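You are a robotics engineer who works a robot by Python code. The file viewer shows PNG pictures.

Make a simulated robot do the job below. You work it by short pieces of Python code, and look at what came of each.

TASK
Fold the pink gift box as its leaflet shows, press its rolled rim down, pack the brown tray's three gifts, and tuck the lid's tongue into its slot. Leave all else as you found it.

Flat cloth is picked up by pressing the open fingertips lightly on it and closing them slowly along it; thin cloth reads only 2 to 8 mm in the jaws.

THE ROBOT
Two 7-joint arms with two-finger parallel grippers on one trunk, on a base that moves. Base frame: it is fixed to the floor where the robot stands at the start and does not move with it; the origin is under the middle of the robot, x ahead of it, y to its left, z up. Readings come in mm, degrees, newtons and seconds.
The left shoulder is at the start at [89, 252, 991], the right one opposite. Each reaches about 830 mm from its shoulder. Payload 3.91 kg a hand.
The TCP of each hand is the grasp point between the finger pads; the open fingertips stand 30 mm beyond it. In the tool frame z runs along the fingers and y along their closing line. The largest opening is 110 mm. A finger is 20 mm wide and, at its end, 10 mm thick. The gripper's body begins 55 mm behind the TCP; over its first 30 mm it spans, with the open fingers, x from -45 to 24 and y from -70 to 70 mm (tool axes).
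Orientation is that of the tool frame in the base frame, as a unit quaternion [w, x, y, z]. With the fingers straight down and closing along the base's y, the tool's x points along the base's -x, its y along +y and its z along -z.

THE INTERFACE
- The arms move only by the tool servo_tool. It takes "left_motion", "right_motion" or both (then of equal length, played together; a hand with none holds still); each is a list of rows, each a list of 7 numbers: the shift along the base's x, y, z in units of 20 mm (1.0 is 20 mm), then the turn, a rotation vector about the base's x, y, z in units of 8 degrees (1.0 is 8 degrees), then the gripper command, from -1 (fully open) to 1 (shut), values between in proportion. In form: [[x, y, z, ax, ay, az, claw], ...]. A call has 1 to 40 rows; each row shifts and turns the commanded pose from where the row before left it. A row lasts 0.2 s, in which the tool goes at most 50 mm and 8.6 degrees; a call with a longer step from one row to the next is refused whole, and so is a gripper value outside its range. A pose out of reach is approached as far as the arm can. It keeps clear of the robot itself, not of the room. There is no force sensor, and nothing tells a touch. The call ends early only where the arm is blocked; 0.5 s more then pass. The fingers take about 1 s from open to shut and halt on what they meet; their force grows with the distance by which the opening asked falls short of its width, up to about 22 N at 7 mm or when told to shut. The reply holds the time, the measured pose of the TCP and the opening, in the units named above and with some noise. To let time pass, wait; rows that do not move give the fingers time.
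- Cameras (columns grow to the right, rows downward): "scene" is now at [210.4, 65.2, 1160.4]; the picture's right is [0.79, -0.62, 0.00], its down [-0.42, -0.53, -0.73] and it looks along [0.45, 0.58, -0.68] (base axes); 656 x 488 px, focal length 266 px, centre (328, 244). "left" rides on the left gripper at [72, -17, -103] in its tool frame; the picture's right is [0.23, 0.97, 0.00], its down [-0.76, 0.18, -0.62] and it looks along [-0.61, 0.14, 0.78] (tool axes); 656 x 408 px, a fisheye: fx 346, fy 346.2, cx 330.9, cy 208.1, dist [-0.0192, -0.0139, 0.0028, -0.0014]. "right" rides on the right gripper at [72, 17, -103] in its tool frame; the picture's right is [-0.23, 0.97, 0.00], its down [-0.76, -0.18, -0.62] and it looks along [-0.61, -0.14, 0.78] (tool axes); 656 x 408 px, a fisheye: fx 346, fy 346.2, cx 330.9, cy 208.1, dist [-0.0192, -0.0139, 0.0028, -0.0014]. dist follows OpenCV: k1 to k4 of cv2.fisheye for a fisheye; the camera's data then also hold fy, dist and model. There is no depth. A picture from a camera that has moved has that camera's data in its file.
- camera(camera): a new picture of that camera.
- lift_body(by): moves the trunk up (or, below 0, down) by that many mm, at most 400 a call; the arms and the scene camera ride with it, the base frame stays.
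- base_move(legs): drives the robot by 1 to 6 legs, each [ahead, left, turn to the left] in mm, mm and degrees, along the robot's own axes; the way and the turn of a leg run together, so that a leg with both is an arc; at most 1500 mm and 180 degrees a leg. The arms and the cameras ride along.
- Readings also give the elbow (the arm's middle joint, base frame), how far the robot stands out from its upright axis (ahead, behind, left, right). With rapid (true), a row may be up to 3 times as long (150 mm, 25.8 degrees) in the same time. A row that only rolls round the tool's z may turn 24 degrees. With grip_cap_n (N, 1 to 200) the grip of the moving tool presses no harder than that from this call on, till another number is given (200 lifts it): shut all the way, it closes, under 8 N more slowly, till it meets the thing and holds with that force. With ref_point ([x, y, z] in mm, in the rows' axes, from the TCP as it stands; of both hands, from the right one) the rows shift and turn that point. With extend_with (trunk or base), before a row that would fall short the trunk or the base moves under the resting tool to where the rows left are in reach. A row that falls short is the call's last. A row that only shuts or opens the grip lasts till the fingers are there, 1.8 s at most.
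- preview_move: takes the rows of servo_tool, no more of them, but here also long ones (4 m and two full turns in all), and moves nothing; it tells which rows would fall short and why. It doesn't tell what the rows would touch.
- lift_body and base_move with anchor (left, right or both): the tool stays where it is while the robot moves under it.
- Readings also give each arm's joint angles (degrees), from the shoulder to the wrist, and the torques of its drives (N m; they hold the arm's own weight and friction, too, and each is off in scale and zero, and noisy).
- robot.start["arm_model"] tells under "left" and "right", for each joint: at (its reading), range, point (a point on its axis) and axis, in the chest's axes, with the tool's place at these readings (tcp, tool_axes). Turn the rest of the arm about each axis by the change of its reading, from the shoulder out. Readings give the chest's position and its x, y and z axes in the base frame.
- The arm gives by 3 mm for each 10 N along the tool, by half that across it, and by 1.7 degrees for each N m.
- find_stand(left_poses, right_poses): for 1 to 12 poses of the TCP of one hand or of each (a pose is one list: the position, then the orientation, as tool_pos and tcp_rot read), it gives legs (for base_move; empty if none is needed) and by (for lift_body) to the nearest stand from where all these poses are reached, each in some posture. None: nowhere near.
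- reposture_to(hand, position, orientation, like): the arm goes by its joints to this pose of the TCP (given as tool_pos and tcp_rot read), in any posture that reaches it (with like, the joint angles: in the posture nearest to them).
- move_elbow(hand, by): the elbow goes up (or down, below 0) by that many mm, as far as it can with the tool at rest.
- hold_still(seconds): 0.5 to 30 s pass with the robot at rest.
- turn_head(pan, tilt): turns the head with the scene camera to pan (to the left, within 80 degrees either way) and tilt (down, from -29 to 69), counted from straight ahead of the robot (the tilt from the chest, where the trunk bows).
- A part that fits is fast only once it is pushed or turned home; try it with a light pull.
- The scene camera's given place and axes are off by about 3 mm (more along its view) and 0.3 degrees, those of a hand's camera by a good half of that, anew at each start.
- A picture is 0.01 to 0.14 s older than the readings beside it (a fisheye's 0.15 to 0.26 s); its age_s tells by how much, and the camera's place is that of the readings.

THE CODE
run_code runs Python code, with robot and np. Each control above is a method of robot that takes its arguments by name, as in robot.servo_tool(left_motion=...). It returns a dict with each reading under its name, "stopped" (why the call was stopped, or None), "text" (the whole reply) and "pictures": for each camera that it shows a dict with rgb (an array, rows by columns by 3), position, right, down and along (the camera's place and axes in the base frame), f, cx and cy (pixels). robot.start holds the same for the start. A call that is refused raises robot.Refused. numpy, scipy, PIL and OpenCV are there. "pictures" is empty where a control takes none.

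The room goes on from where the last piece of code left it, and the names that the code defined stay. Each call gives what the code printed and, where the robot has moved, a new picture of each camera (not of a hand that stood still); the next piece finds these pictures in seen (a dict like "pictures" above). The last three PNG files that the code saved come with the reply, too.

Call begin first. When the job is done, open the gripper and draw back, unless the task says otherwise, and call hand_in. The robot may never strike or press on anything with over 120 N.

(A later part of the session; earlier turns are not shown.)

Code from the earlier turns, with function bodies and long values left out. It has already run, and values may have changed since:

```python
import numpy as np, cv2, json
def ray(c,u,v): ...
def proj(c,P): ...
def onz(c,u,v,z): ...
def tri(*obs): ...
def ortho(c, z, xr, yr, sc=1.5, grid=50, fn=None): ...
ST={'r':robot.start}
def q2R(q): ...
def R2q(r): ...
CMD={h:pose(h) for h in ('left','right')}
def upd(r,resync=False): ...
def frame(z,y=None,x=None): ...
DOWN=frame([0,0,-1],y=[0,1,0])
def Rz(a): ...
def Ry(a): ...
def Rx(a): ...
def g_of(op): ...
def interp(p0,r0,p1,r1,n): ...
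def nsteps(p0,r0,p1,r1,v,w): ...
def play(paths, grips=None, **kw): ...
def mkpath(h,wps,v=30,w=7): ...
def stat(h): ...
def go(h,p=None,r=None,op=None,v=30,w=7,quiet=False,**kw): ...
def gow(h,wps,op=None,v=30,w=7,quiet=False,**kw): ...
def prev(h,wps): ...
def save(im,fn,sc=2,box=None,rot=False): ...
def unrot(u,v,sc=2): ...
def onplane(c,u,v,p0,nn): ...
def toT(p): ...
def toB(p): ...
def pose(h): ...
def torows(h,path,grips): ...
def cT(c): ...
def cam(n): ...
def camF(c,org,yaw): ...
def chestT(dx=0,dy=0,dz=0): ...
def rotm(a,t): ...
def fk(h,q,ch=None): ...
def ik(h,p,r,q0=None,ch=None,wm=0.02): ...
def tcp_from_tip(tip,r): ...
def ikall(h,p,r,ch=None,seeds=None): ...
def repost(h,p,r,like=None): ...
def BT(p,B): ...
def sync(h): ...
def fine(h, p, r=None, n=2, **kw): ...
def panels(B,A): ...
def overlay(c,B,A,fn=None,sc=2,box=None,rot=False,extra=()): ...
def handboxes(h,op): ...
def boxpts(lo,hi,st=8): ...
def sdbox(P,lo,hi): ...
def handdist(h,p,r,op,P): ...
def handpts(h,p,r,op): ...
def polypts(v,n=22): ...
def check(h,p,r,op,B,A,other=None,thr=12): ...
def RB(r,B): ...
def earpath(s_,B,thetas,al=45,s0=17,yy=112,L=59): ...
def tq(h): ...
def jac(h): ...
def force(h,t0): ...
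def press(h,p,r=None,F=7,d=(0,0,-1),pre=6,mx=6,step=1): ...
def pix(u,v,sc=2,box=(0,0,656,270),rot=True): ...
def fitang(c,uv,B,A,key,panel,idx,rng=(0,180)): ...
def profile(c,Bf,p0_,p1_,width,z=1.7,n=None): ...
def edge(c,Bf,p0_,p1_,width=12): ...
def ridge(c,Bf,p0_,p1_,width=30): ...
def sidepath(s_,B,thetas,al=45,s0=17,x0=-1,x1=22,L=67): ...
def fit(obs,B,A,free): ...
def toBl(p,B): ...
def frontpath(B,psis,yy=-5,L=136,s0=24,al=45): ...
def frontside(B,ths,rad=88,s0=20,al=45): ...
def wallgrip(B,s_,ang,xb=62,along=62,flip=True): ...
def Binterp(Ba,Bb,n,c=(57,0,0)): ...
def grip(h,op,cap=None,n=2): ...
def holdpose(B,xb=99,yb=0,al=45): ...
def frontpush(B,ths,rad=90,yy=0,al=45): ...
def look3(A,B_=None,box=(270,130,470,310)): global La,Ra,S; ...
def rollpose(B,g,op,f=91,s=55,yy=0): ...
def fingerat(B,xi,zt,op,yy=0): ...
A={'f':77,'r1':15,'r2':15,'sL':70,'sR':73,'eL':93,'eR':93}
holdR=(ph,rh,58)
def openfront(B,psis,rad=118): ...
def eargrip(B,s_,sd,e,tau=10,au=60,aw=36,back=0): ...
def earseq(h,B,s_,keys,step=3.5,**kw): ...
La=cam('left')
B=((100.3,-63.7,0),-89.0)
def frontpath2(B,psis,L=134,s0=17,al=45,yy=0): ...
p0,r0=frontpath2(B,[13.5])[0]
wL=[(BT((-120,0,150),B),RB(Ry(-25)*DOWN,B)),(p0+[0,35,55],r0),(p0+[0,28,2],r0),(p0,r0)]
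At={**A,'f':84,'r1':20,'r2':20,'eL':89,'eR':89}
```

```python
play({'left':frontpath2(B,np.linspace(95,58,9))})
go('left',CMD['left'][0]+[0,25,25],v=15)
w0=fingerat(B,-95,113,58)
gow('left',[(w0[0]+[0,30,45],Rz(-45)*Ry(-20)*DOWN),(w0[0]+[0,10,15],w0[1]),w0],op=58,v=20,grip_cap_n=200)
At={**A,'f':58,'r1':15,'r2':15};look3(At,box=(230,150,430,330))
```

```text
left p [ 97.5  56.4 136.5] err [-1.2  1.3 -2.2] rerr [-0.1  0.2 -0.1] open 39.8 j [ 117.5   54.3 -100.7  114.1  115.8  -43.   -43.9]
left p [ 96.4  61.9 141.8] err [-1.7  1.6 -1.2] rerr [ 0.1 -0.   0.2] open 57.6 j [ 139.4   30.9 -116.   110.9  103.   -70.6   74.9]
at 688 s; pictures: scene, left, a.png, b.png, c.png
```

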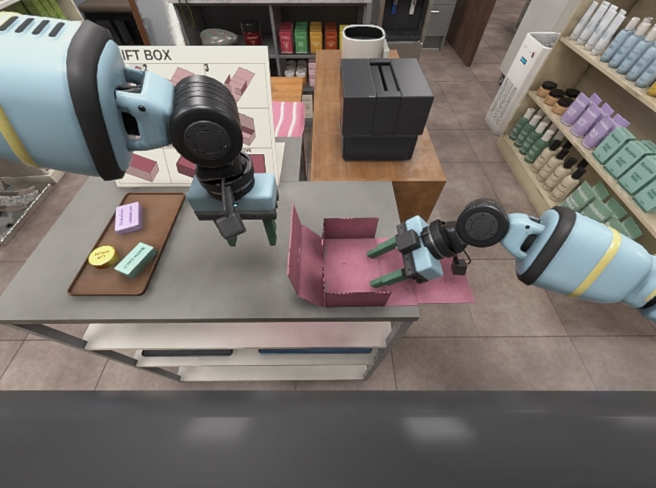

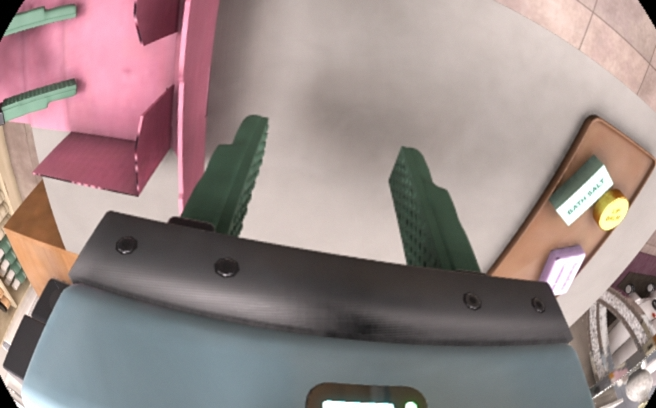

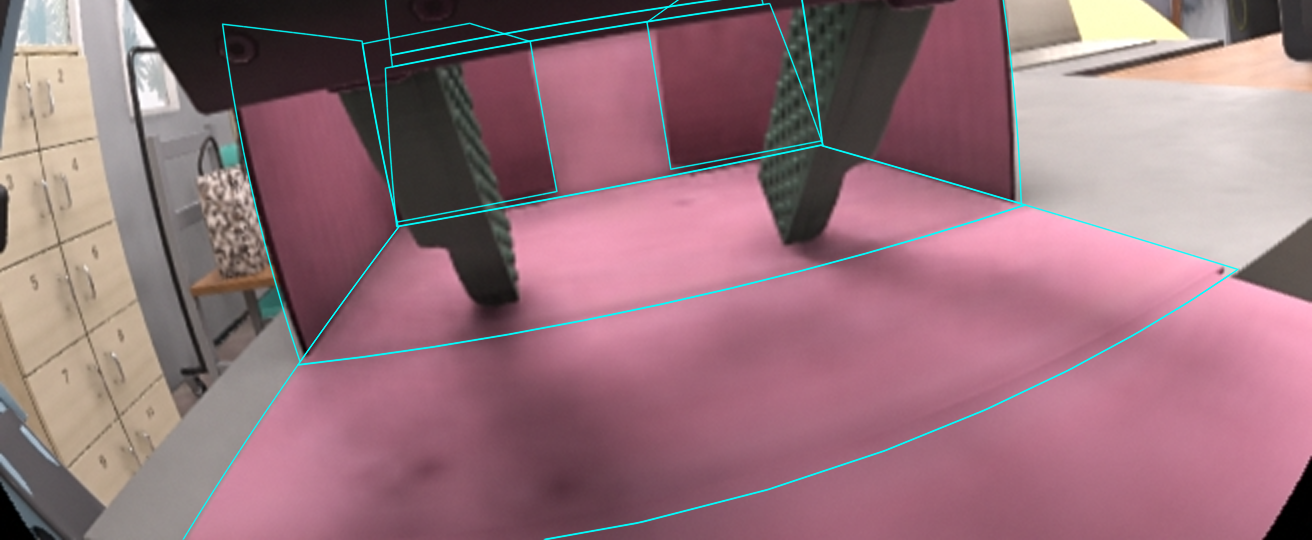

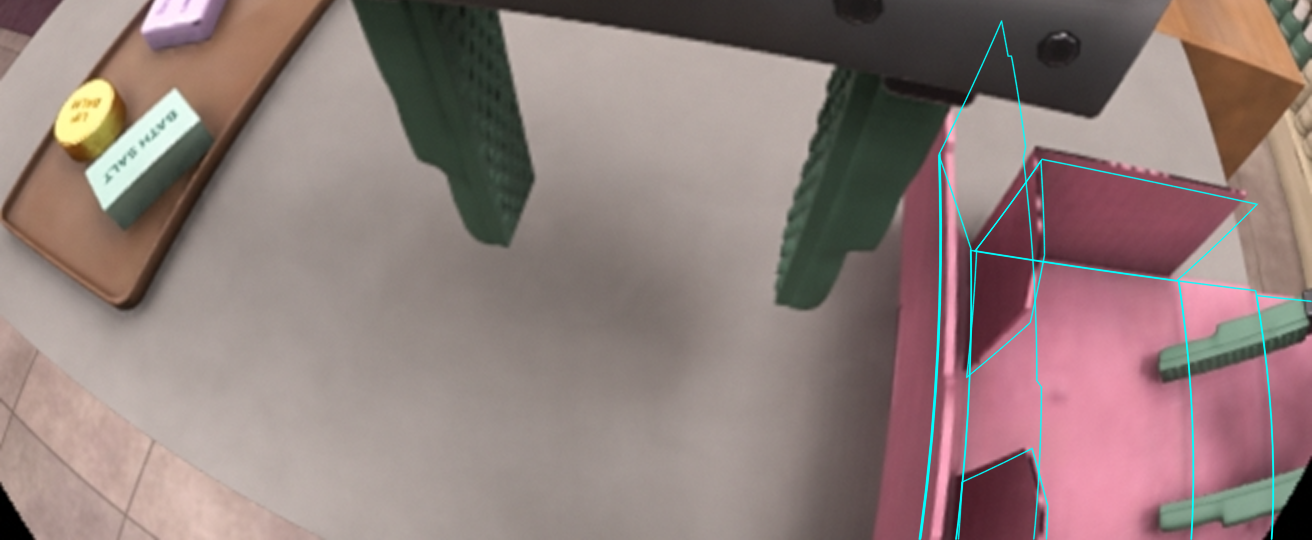

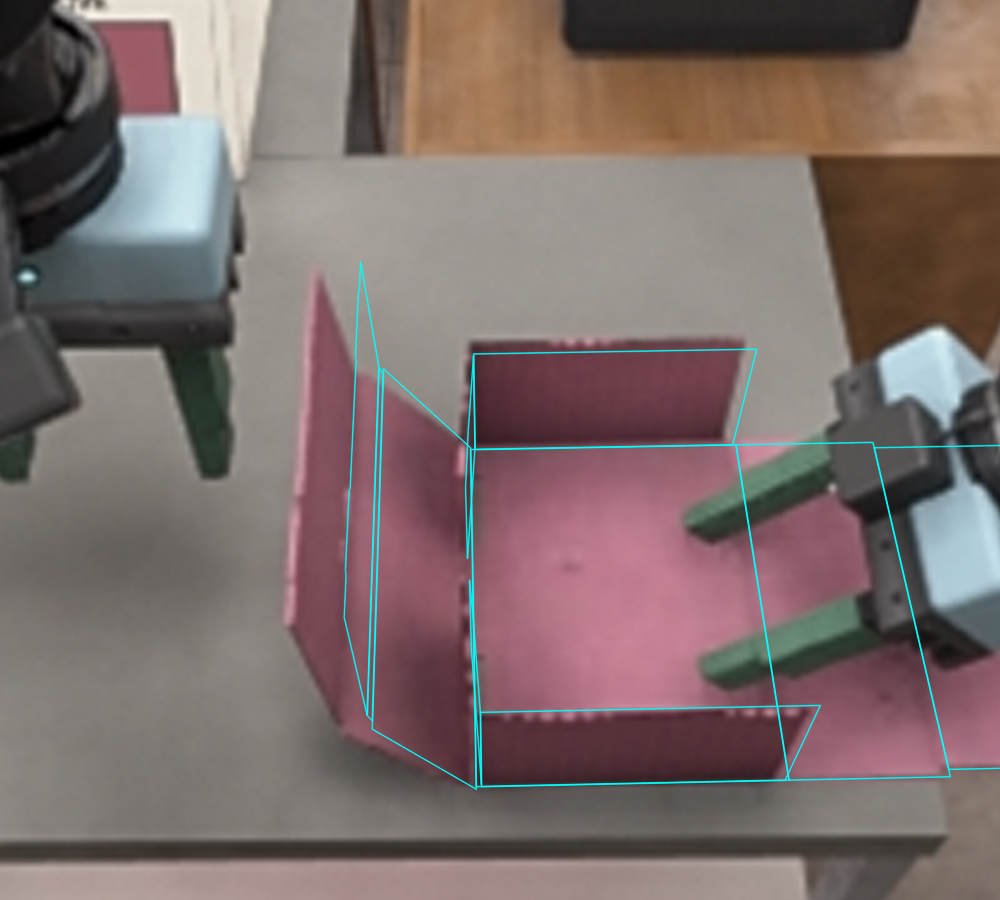

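```python
A.update({'f':47,'r1':17,'r2':16,'sL':85})
rv_=RB(Rz(90)*DOWN,B)
wL=[(BT((-124,0,175),B),rv_),(BT((40,108,175),B),rv_),(BT((40,108,72),B),rv_)]
for p_,r_ in mkpath('left',wL+[(BT((40,89,72),B),rv_)],v=15):
    c_=check('left',p_,r_,58,B,A,holdR,thr=8)
    if len(c_)>1: print(p_,c_)
print(c_)
gow('left',wL,v=22);go('left',BT((40,89.5,72),B),v=3)
robot.hold_still(seconds=8)
look3({**A,'sL':91},box=(230,150,430,330))
```

```text
[ 199.5 -102.    72. ] ['sideL~fin- 2.0', 'earL~fin+ 2.7', 'OTHER body 29']
[ 190.  -102.1   72. ] ['sideL~tip+ -3.1', 'earL~fin+ 1.4', 'OTHER body 27']
['sideL~tip+ -3.1', 'earL~fin+ 1.4', 'OTHER body 27']
left p [ 207.4 -100.5   71.1] err [-1.6  1.3 -0.9] rerr [ 0.2 -0.1  0.1] open 57.6 j [ 123.8   -3.  -114.    60.6  107.6  -72.2   60.9]
left p [193.  -98.7  71.1] err [ 2.5  3.4 -0.9] rerr [ 0.  -0.6  0.2] open 57.6 j [ 124.9   -1.3 -114.1   66.6  106.2  -70.8   65.1]
at 702 s; pictures: scene, left, a.png, b.png, c.png
```

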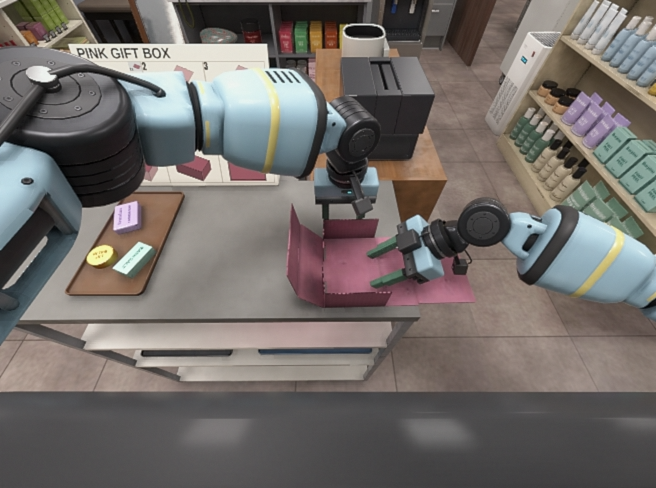

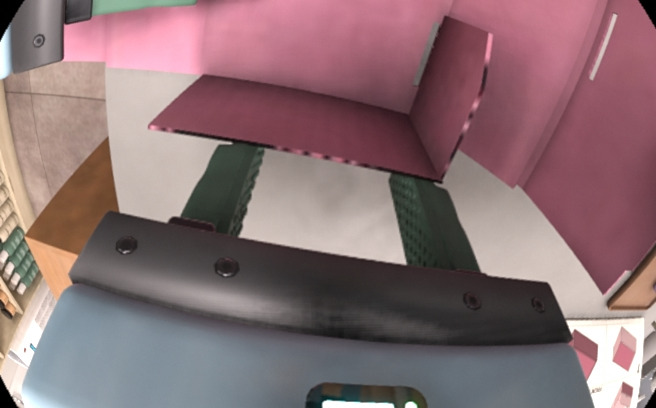

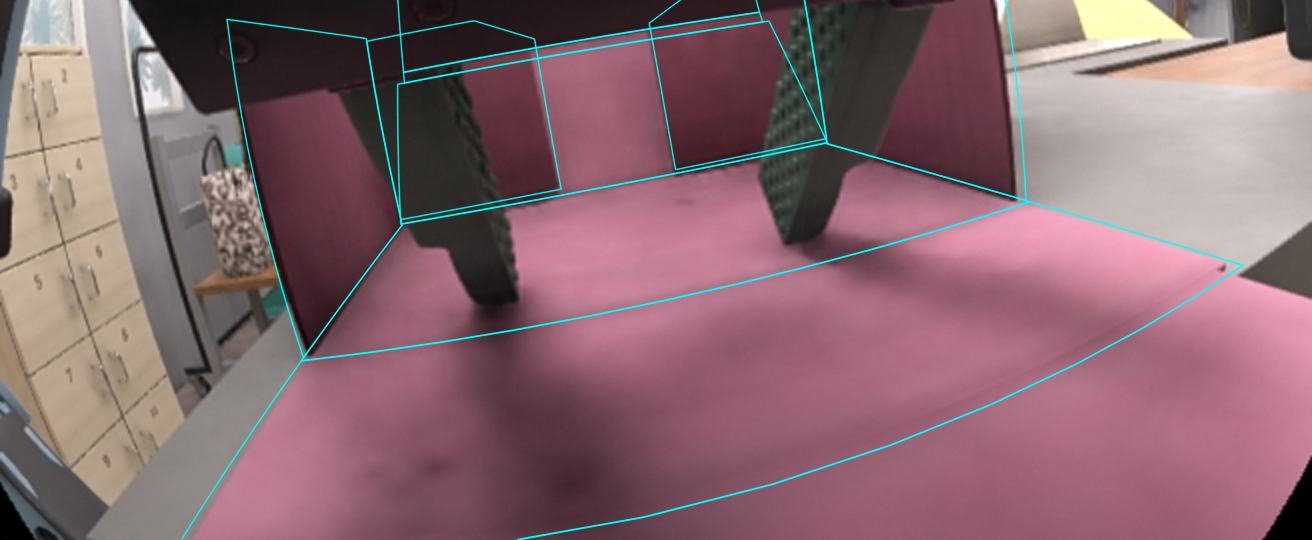

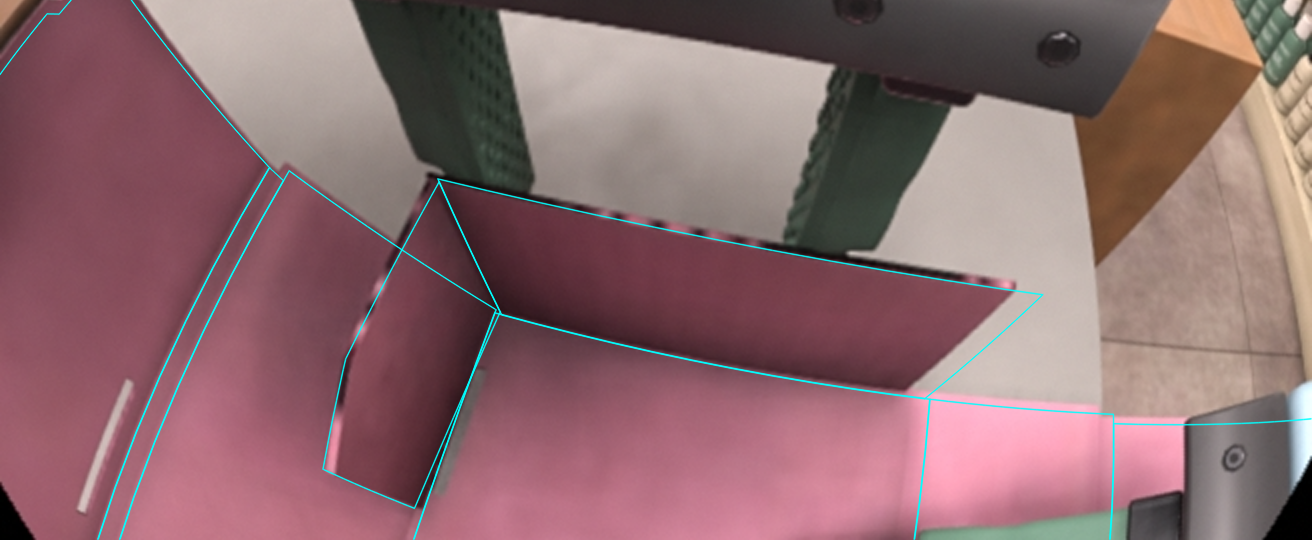

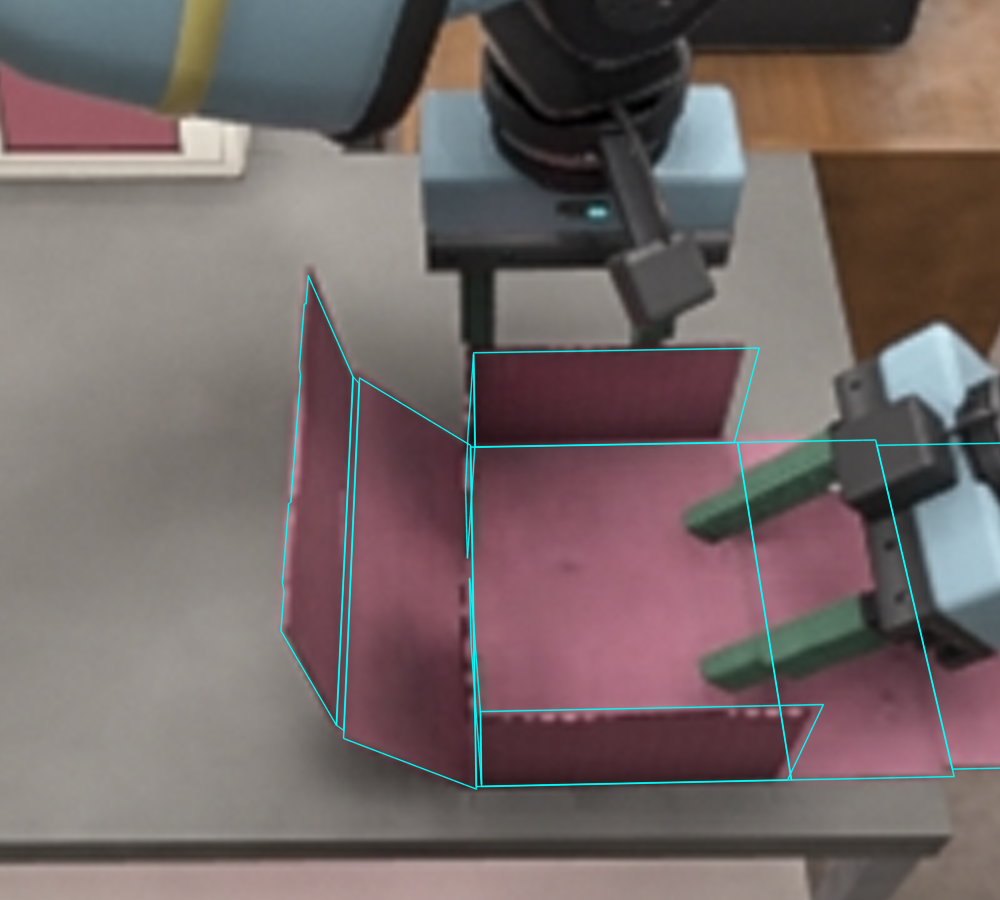

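```python
go('left',BT((40,104,72),B),v=4);robot.hold_still(seconds=1)
overlay(cam('left'),B,{**A,'sL':90},'d.png',2,(0,0,656,270),rot=True);
gow('left',[(BT((40,106,175),B),rv_),(BT((-124,0,175),B),rv_)],v=22)
w0=fingerat(B,-92,102,58);gow('left',[w0],v=12)
robot.hold_still(seconds=0.5)
overlay(cam('left'),B,{**A,'sL':90},'b.png',2,(0,0,656,270),rot=True);
overlay(cam('scene'),B,{**A,'sL':90},'c.png',5,(230,150,430,330));
```

```text
left p [203.7 -99.2  70.2] err [-1.2  2.7 -1.8] rerr [-0.  -0.1  0.1] open 57.6 j [ 123.6   -2.5 -113.4   61.9  106.8  -72.2   61.9]
left p [ 97.9  62.1 173.4] err [-0.2  1.9 -1.6] rerr [-0.  -0.3  0. ] open 57.6 j [ 142.3   31.6 -113.6  110.4  106.4  -73.9   73.3]
left p [ 97.7  59.7 129.9] err [-0.5  2.4 -2.1] rerr [ 0.1 -0.   0.1] open 57.6 j [ 137.8   30.7 -115.6  110.6  101.5  -70.4   75.3]
at 709 s; pictures: scene, left, d.png, b.png, c.png
```

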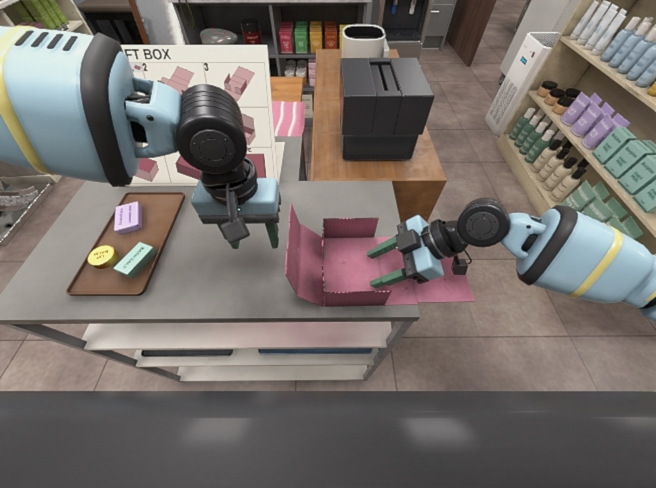

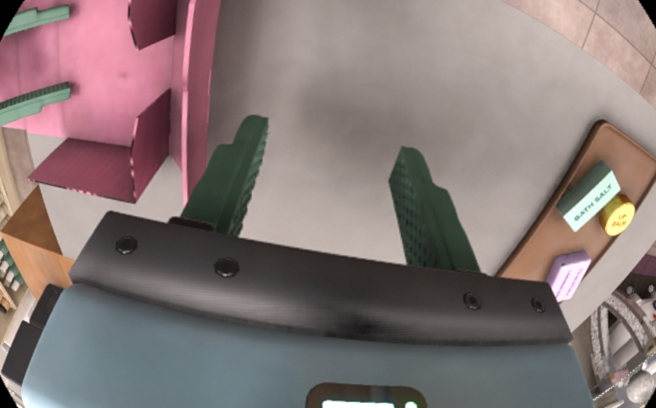

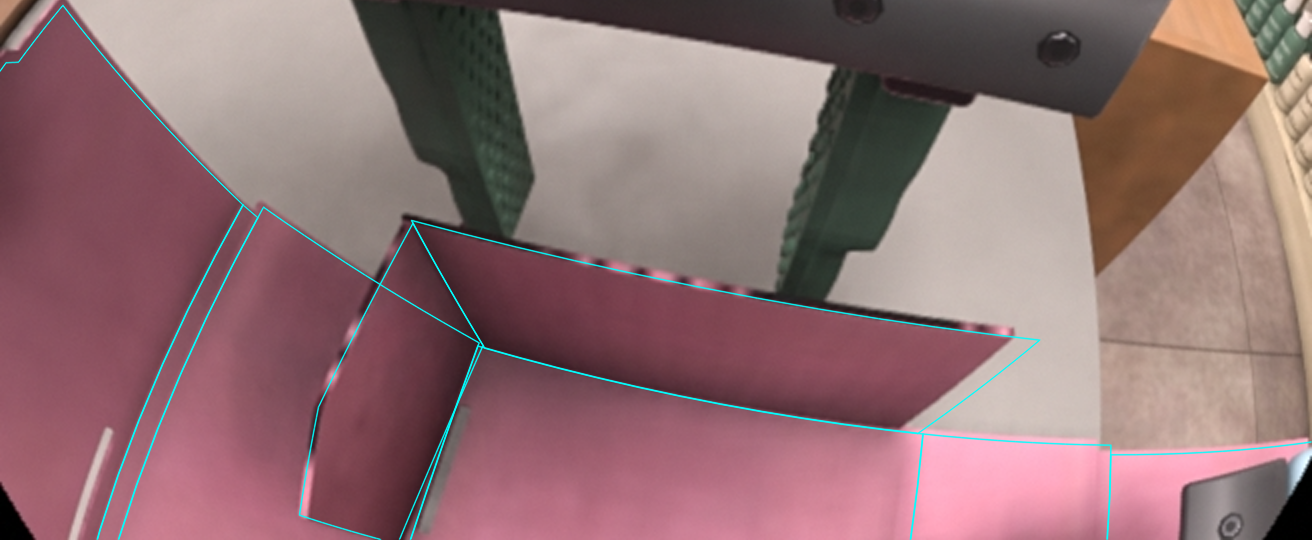

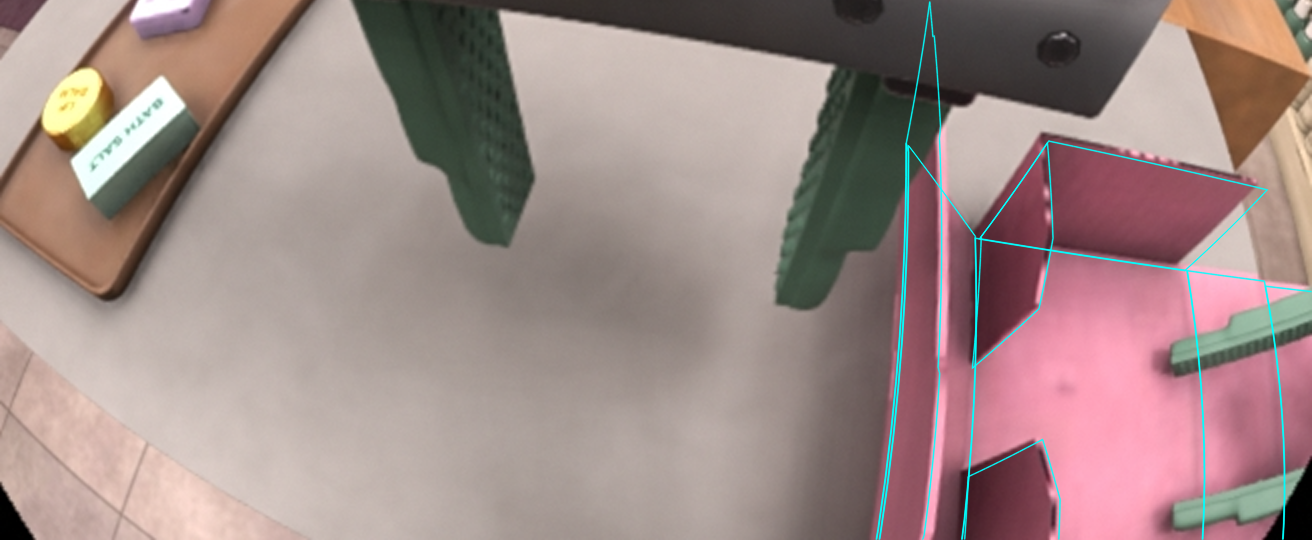

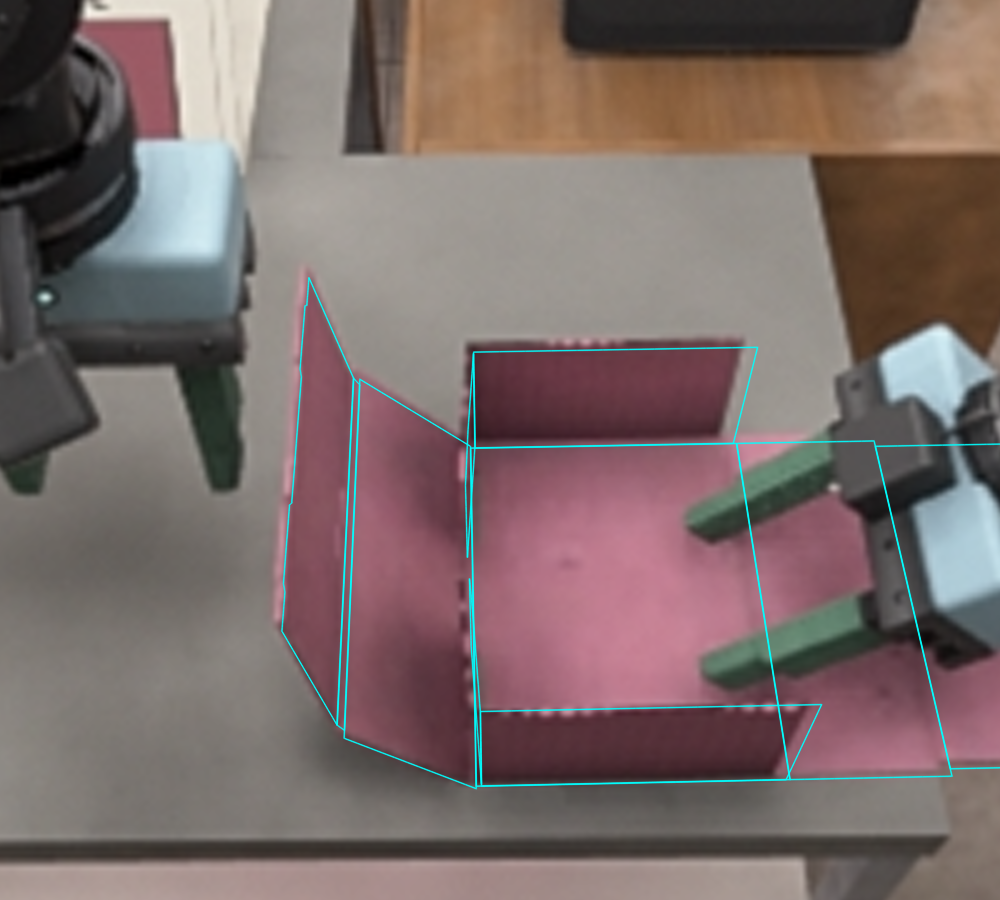

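```python
A['sL']=89;B=((100.5,-62.5,0),-89.0)
CMD['left']=(CMD['left'][0]+np.array([-0.4,1.9,-1.6]),CMD['left'][1])
gow('left',[rollpose(B,g,58,f=f_) for g,f_ in((30,44),(36,52),(42,62),(46,72),(49,80),(53,88),(58,91),(65,91))],v=6)
print(tq('left'))
At={**A,'f':91,'r1':33,'r2':32,'eL':91,'eR':91};look3(At,box=(230,150,430,330))
```

```text
left p [101.  -76.7 127.2] err [0.3 0.1 2.2] rerr [-0.  -0.1  0.1] open 57.5 j [ 135.9    8.5 -111.9   95.5  106.6  -70.1   82. ]
[16.8  0.9  7.8 -1.6  0.1  0.   0. ]
at 716 s; pictures: scene, left, a.png, b.png, c.png
```

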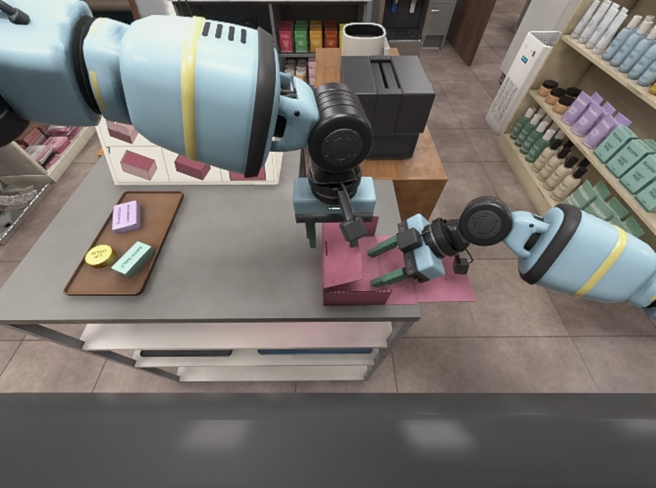

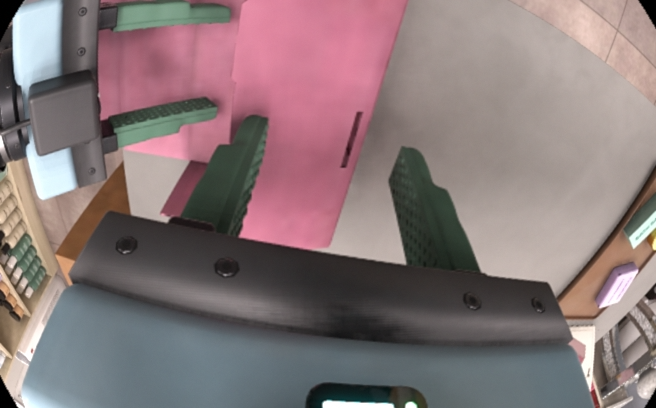

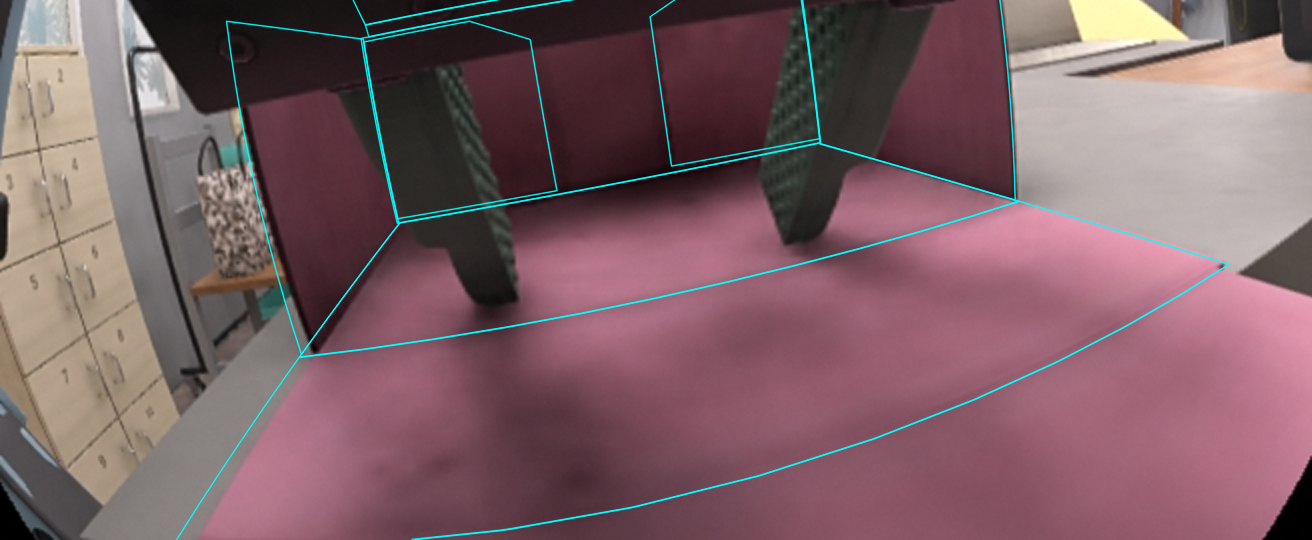

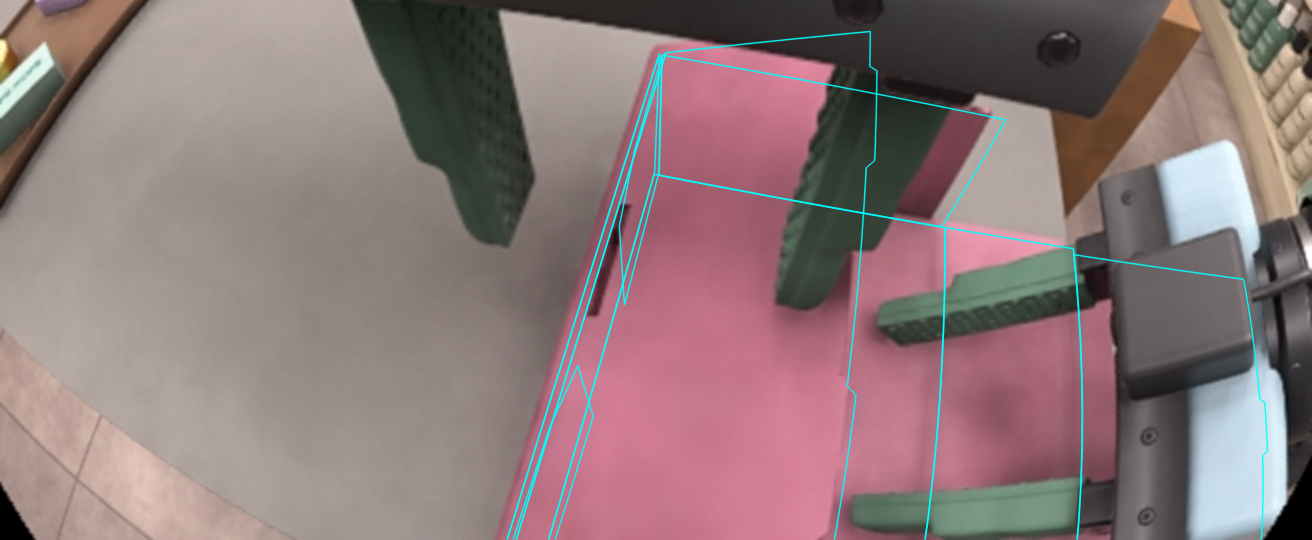

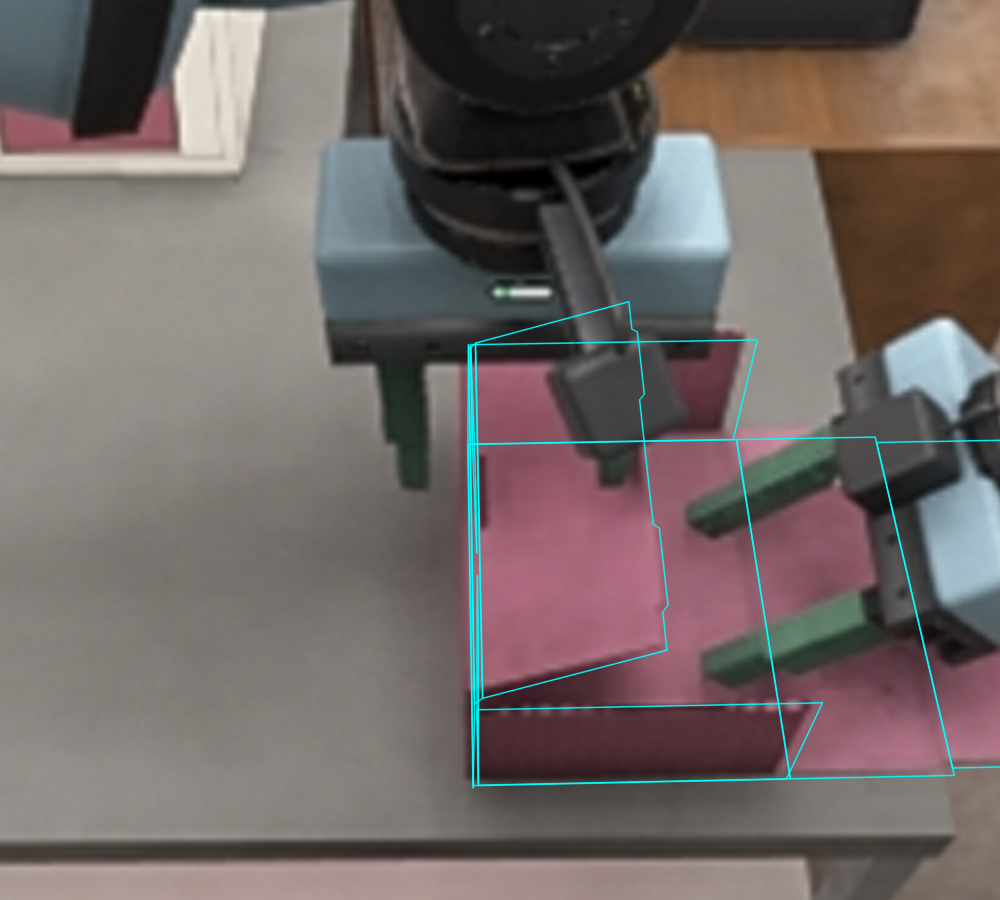

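```python
B=((102.3,-61.5,0),-89.0)
t0=tq('left')
for g in(73,81,89,97,105):
    go('left',*rollpose(B,g,58,f=90.5),v=4,quiet=True)
    e=pose('left')[0]-CMD['left'][0];print(g,e,force('left',t0))
    if e[2]>4: break
At={**A,'f':90.5,'r1':g/2,'r2':g/2,'eL':91,'eR':91};look3(At,box=(230,150,430,330))
```

```text
73 [-0.4  0.3  0.5] [ 1.8  0.2 -0.5]
81 [0.  0.1 3.2] [ 0.4 -1.1 -0.4]
89 [ 1.2 -0.3  0.8] [-0.4  1.1  0.2]
97 [-0.7  0.6  1.7] [ 0.2 -0.1 -1.6]
105 [-0.1 -1.2  1.1] [1.3 1.5 0.1]
at 720 s; pictures: scene, left, a.png, b.png, c.png
```

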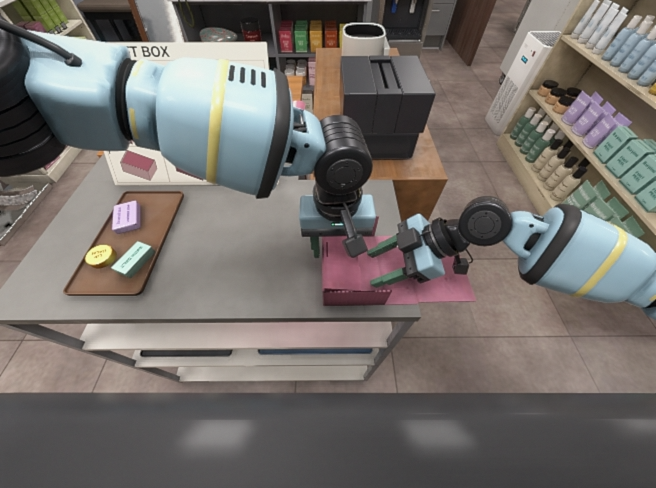

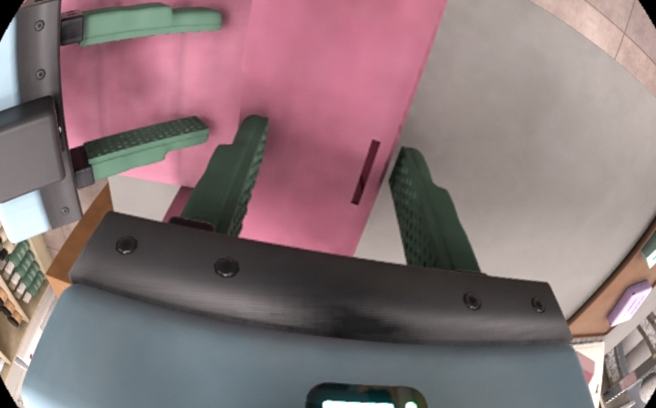

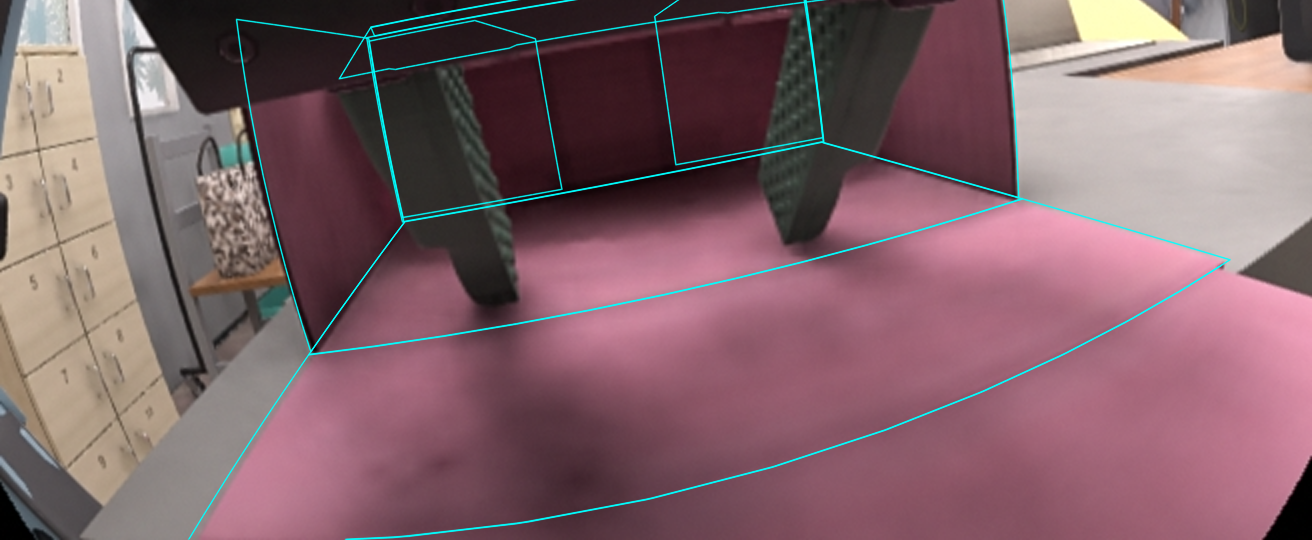

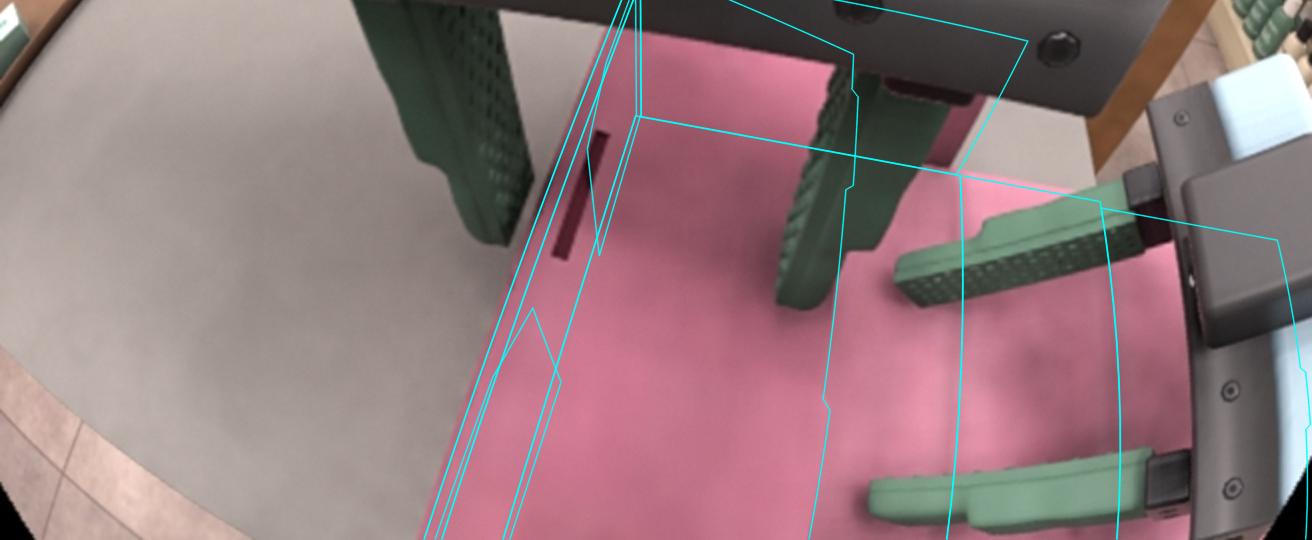

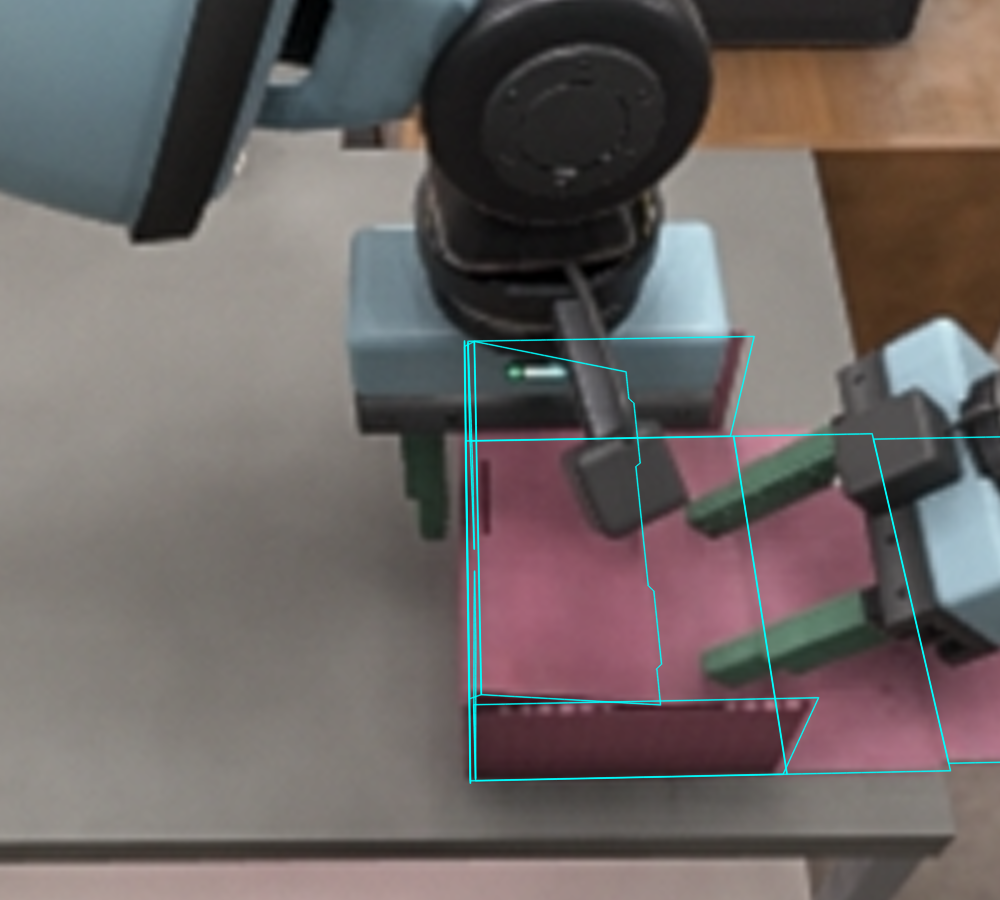

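```python
def rollstep(g,xo=-6.5):
    p,r=rollpose(B,g,0,f=90.5);xi=toBl(p,B)[0];op=xi-xo
    p,r=rollpose(B,g,op,f=90.5)
    path=mkpath('left',[(p,r)],v=2.6);n=len(path)
    play({'left':path+[path[-1]]},{'left':g_of(op)})
    e=pose('left')[0]-CMD['left'][0];print(g,'op',round(op,1),ST['r']['left_opening'],e,force('left',t0));return e
for g in(120,131,141,150,158):
    e=rollstep(g)
    if e[2]>4.5: break
At={**A,'f':90,'r1':g/2,'r2':g/2,'eL':91,'eR':91};look3(At,box=(230,150,430,330))
```

```text
120 op 50.9 51.1 [-0.2  0.  -0.4] [ 0.8 -0.1 -0.7]
131 op 45.6 45.2 [-1.8 -0.7 -0.6] [-0.   0.2 -0.5]
141 op 39.5 39.5 [-0.7  0.9  0.1] [-1.1  2.   0.8]
150 op 33.2 33.3 [0.1 0.3 0.5] [-0.2  2.   0.5]
158 op 27.0 26.6 [-0.1 -0.2  0.8] [ 0.4  0.2 -1.1]
at 726 s; pictures: scene, left, a.png, b.png, c.png
```

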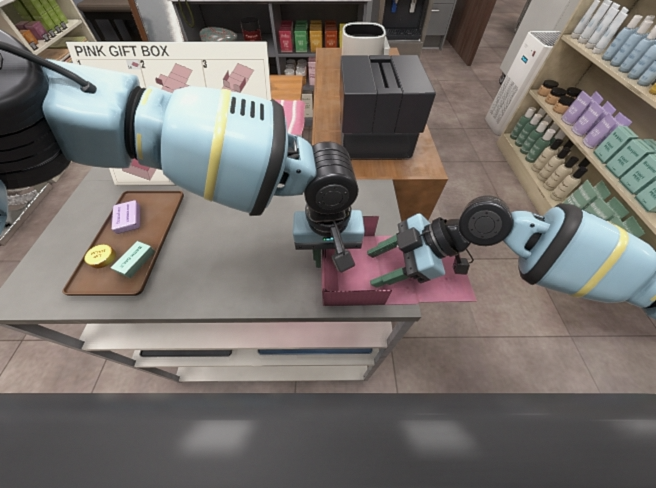

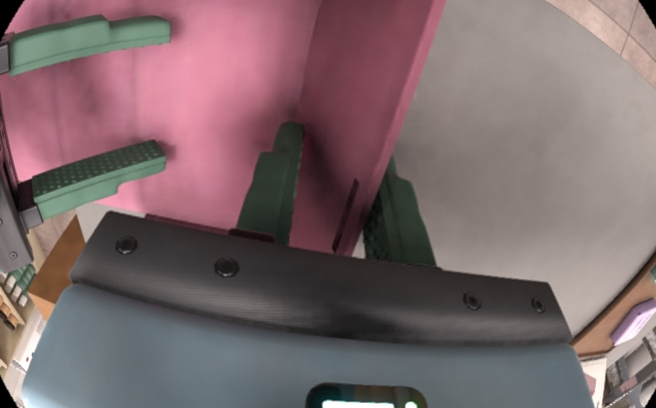

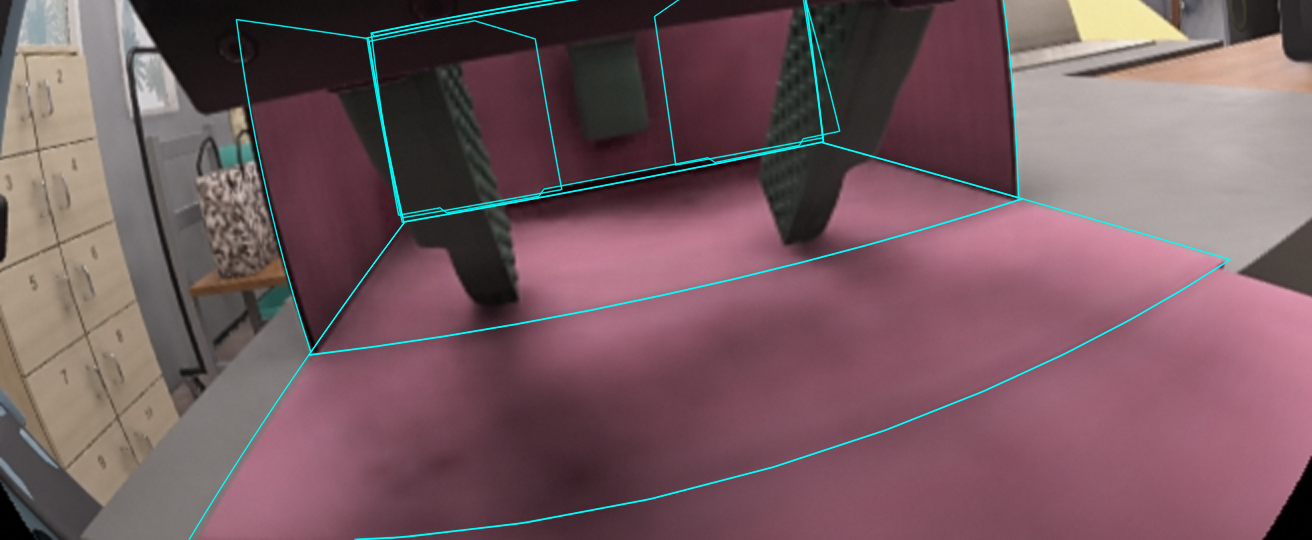

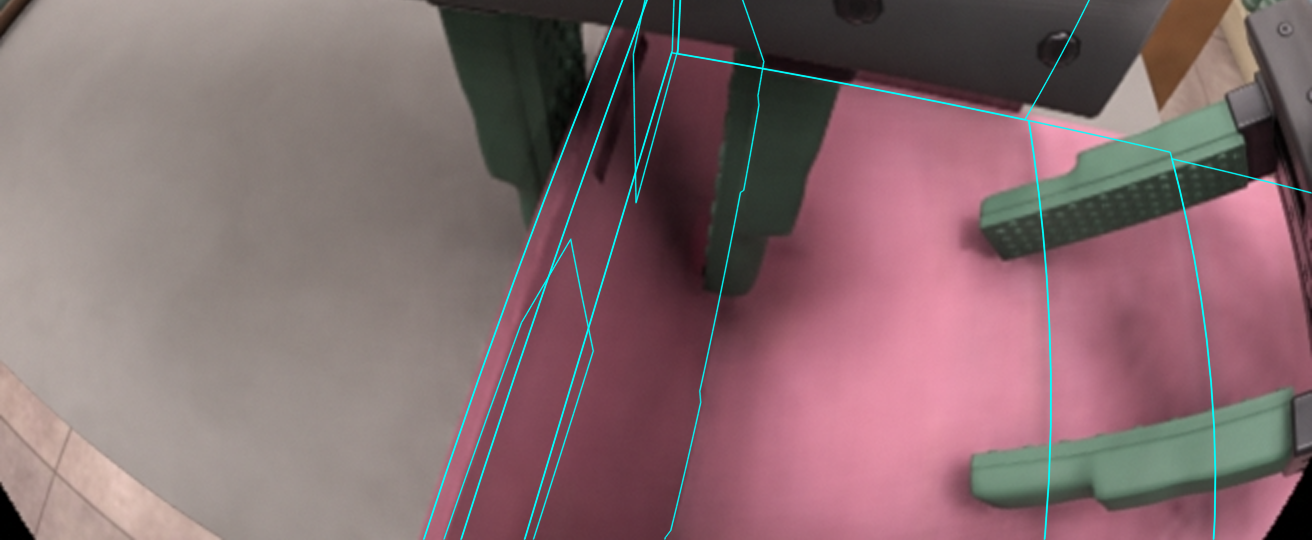

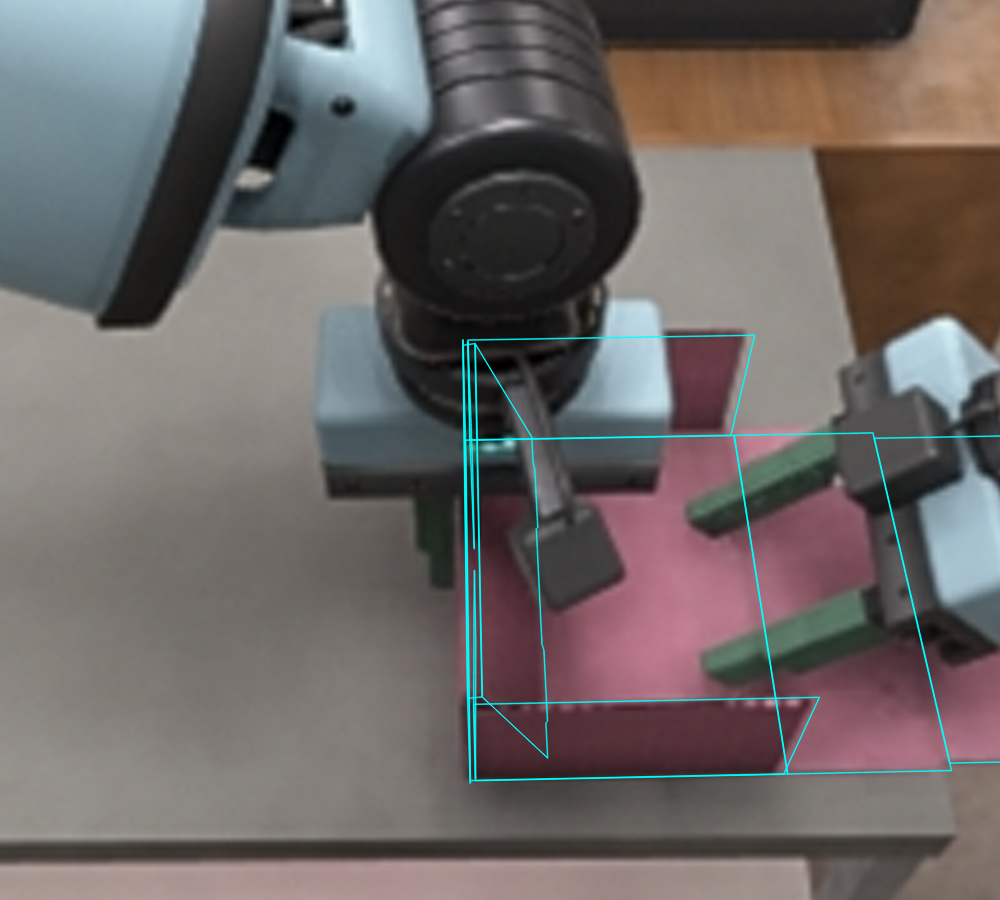

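```python
play({'left':[CMD['left']]},grip_cap_n=10)
for g in(165,171):
    e=rollstep(g)
Ra=cam('right');save(Ra,'d.png',4,(250,120,480,230),rot=True)
p=BT((-2.0,0,50),B)
path=mkpath('left',[(p,None)],v=1.0);play({'left':path+[path[-1]]*2},{'left':g_of(8.5)});print(ST['r']['left_opening'],pose('left')[0]-CMD['left'][0],force('left',t0))
robot.hold_still(seconds=0.5)
Ra=cam('right');save(Ra,'a.png',4,(250,120,480,230),rot=True)
La=cam('left');save(La,'b.png',2,(0,0,656,270),rot=True)
```

```text
165 op 21.2 21.4 [-1.  -1.   0.9] [-2.1  2.9  3.1]
171 op 16.2 14.9 [-0.   0.7  1. ] [-1.9  3.4  1.5]
9.0 [-1.4  0.2  0.3] [-1.9  3.1  3. ]
at 731 s; pictures: scene, left, d.png, a.png, b.png
```

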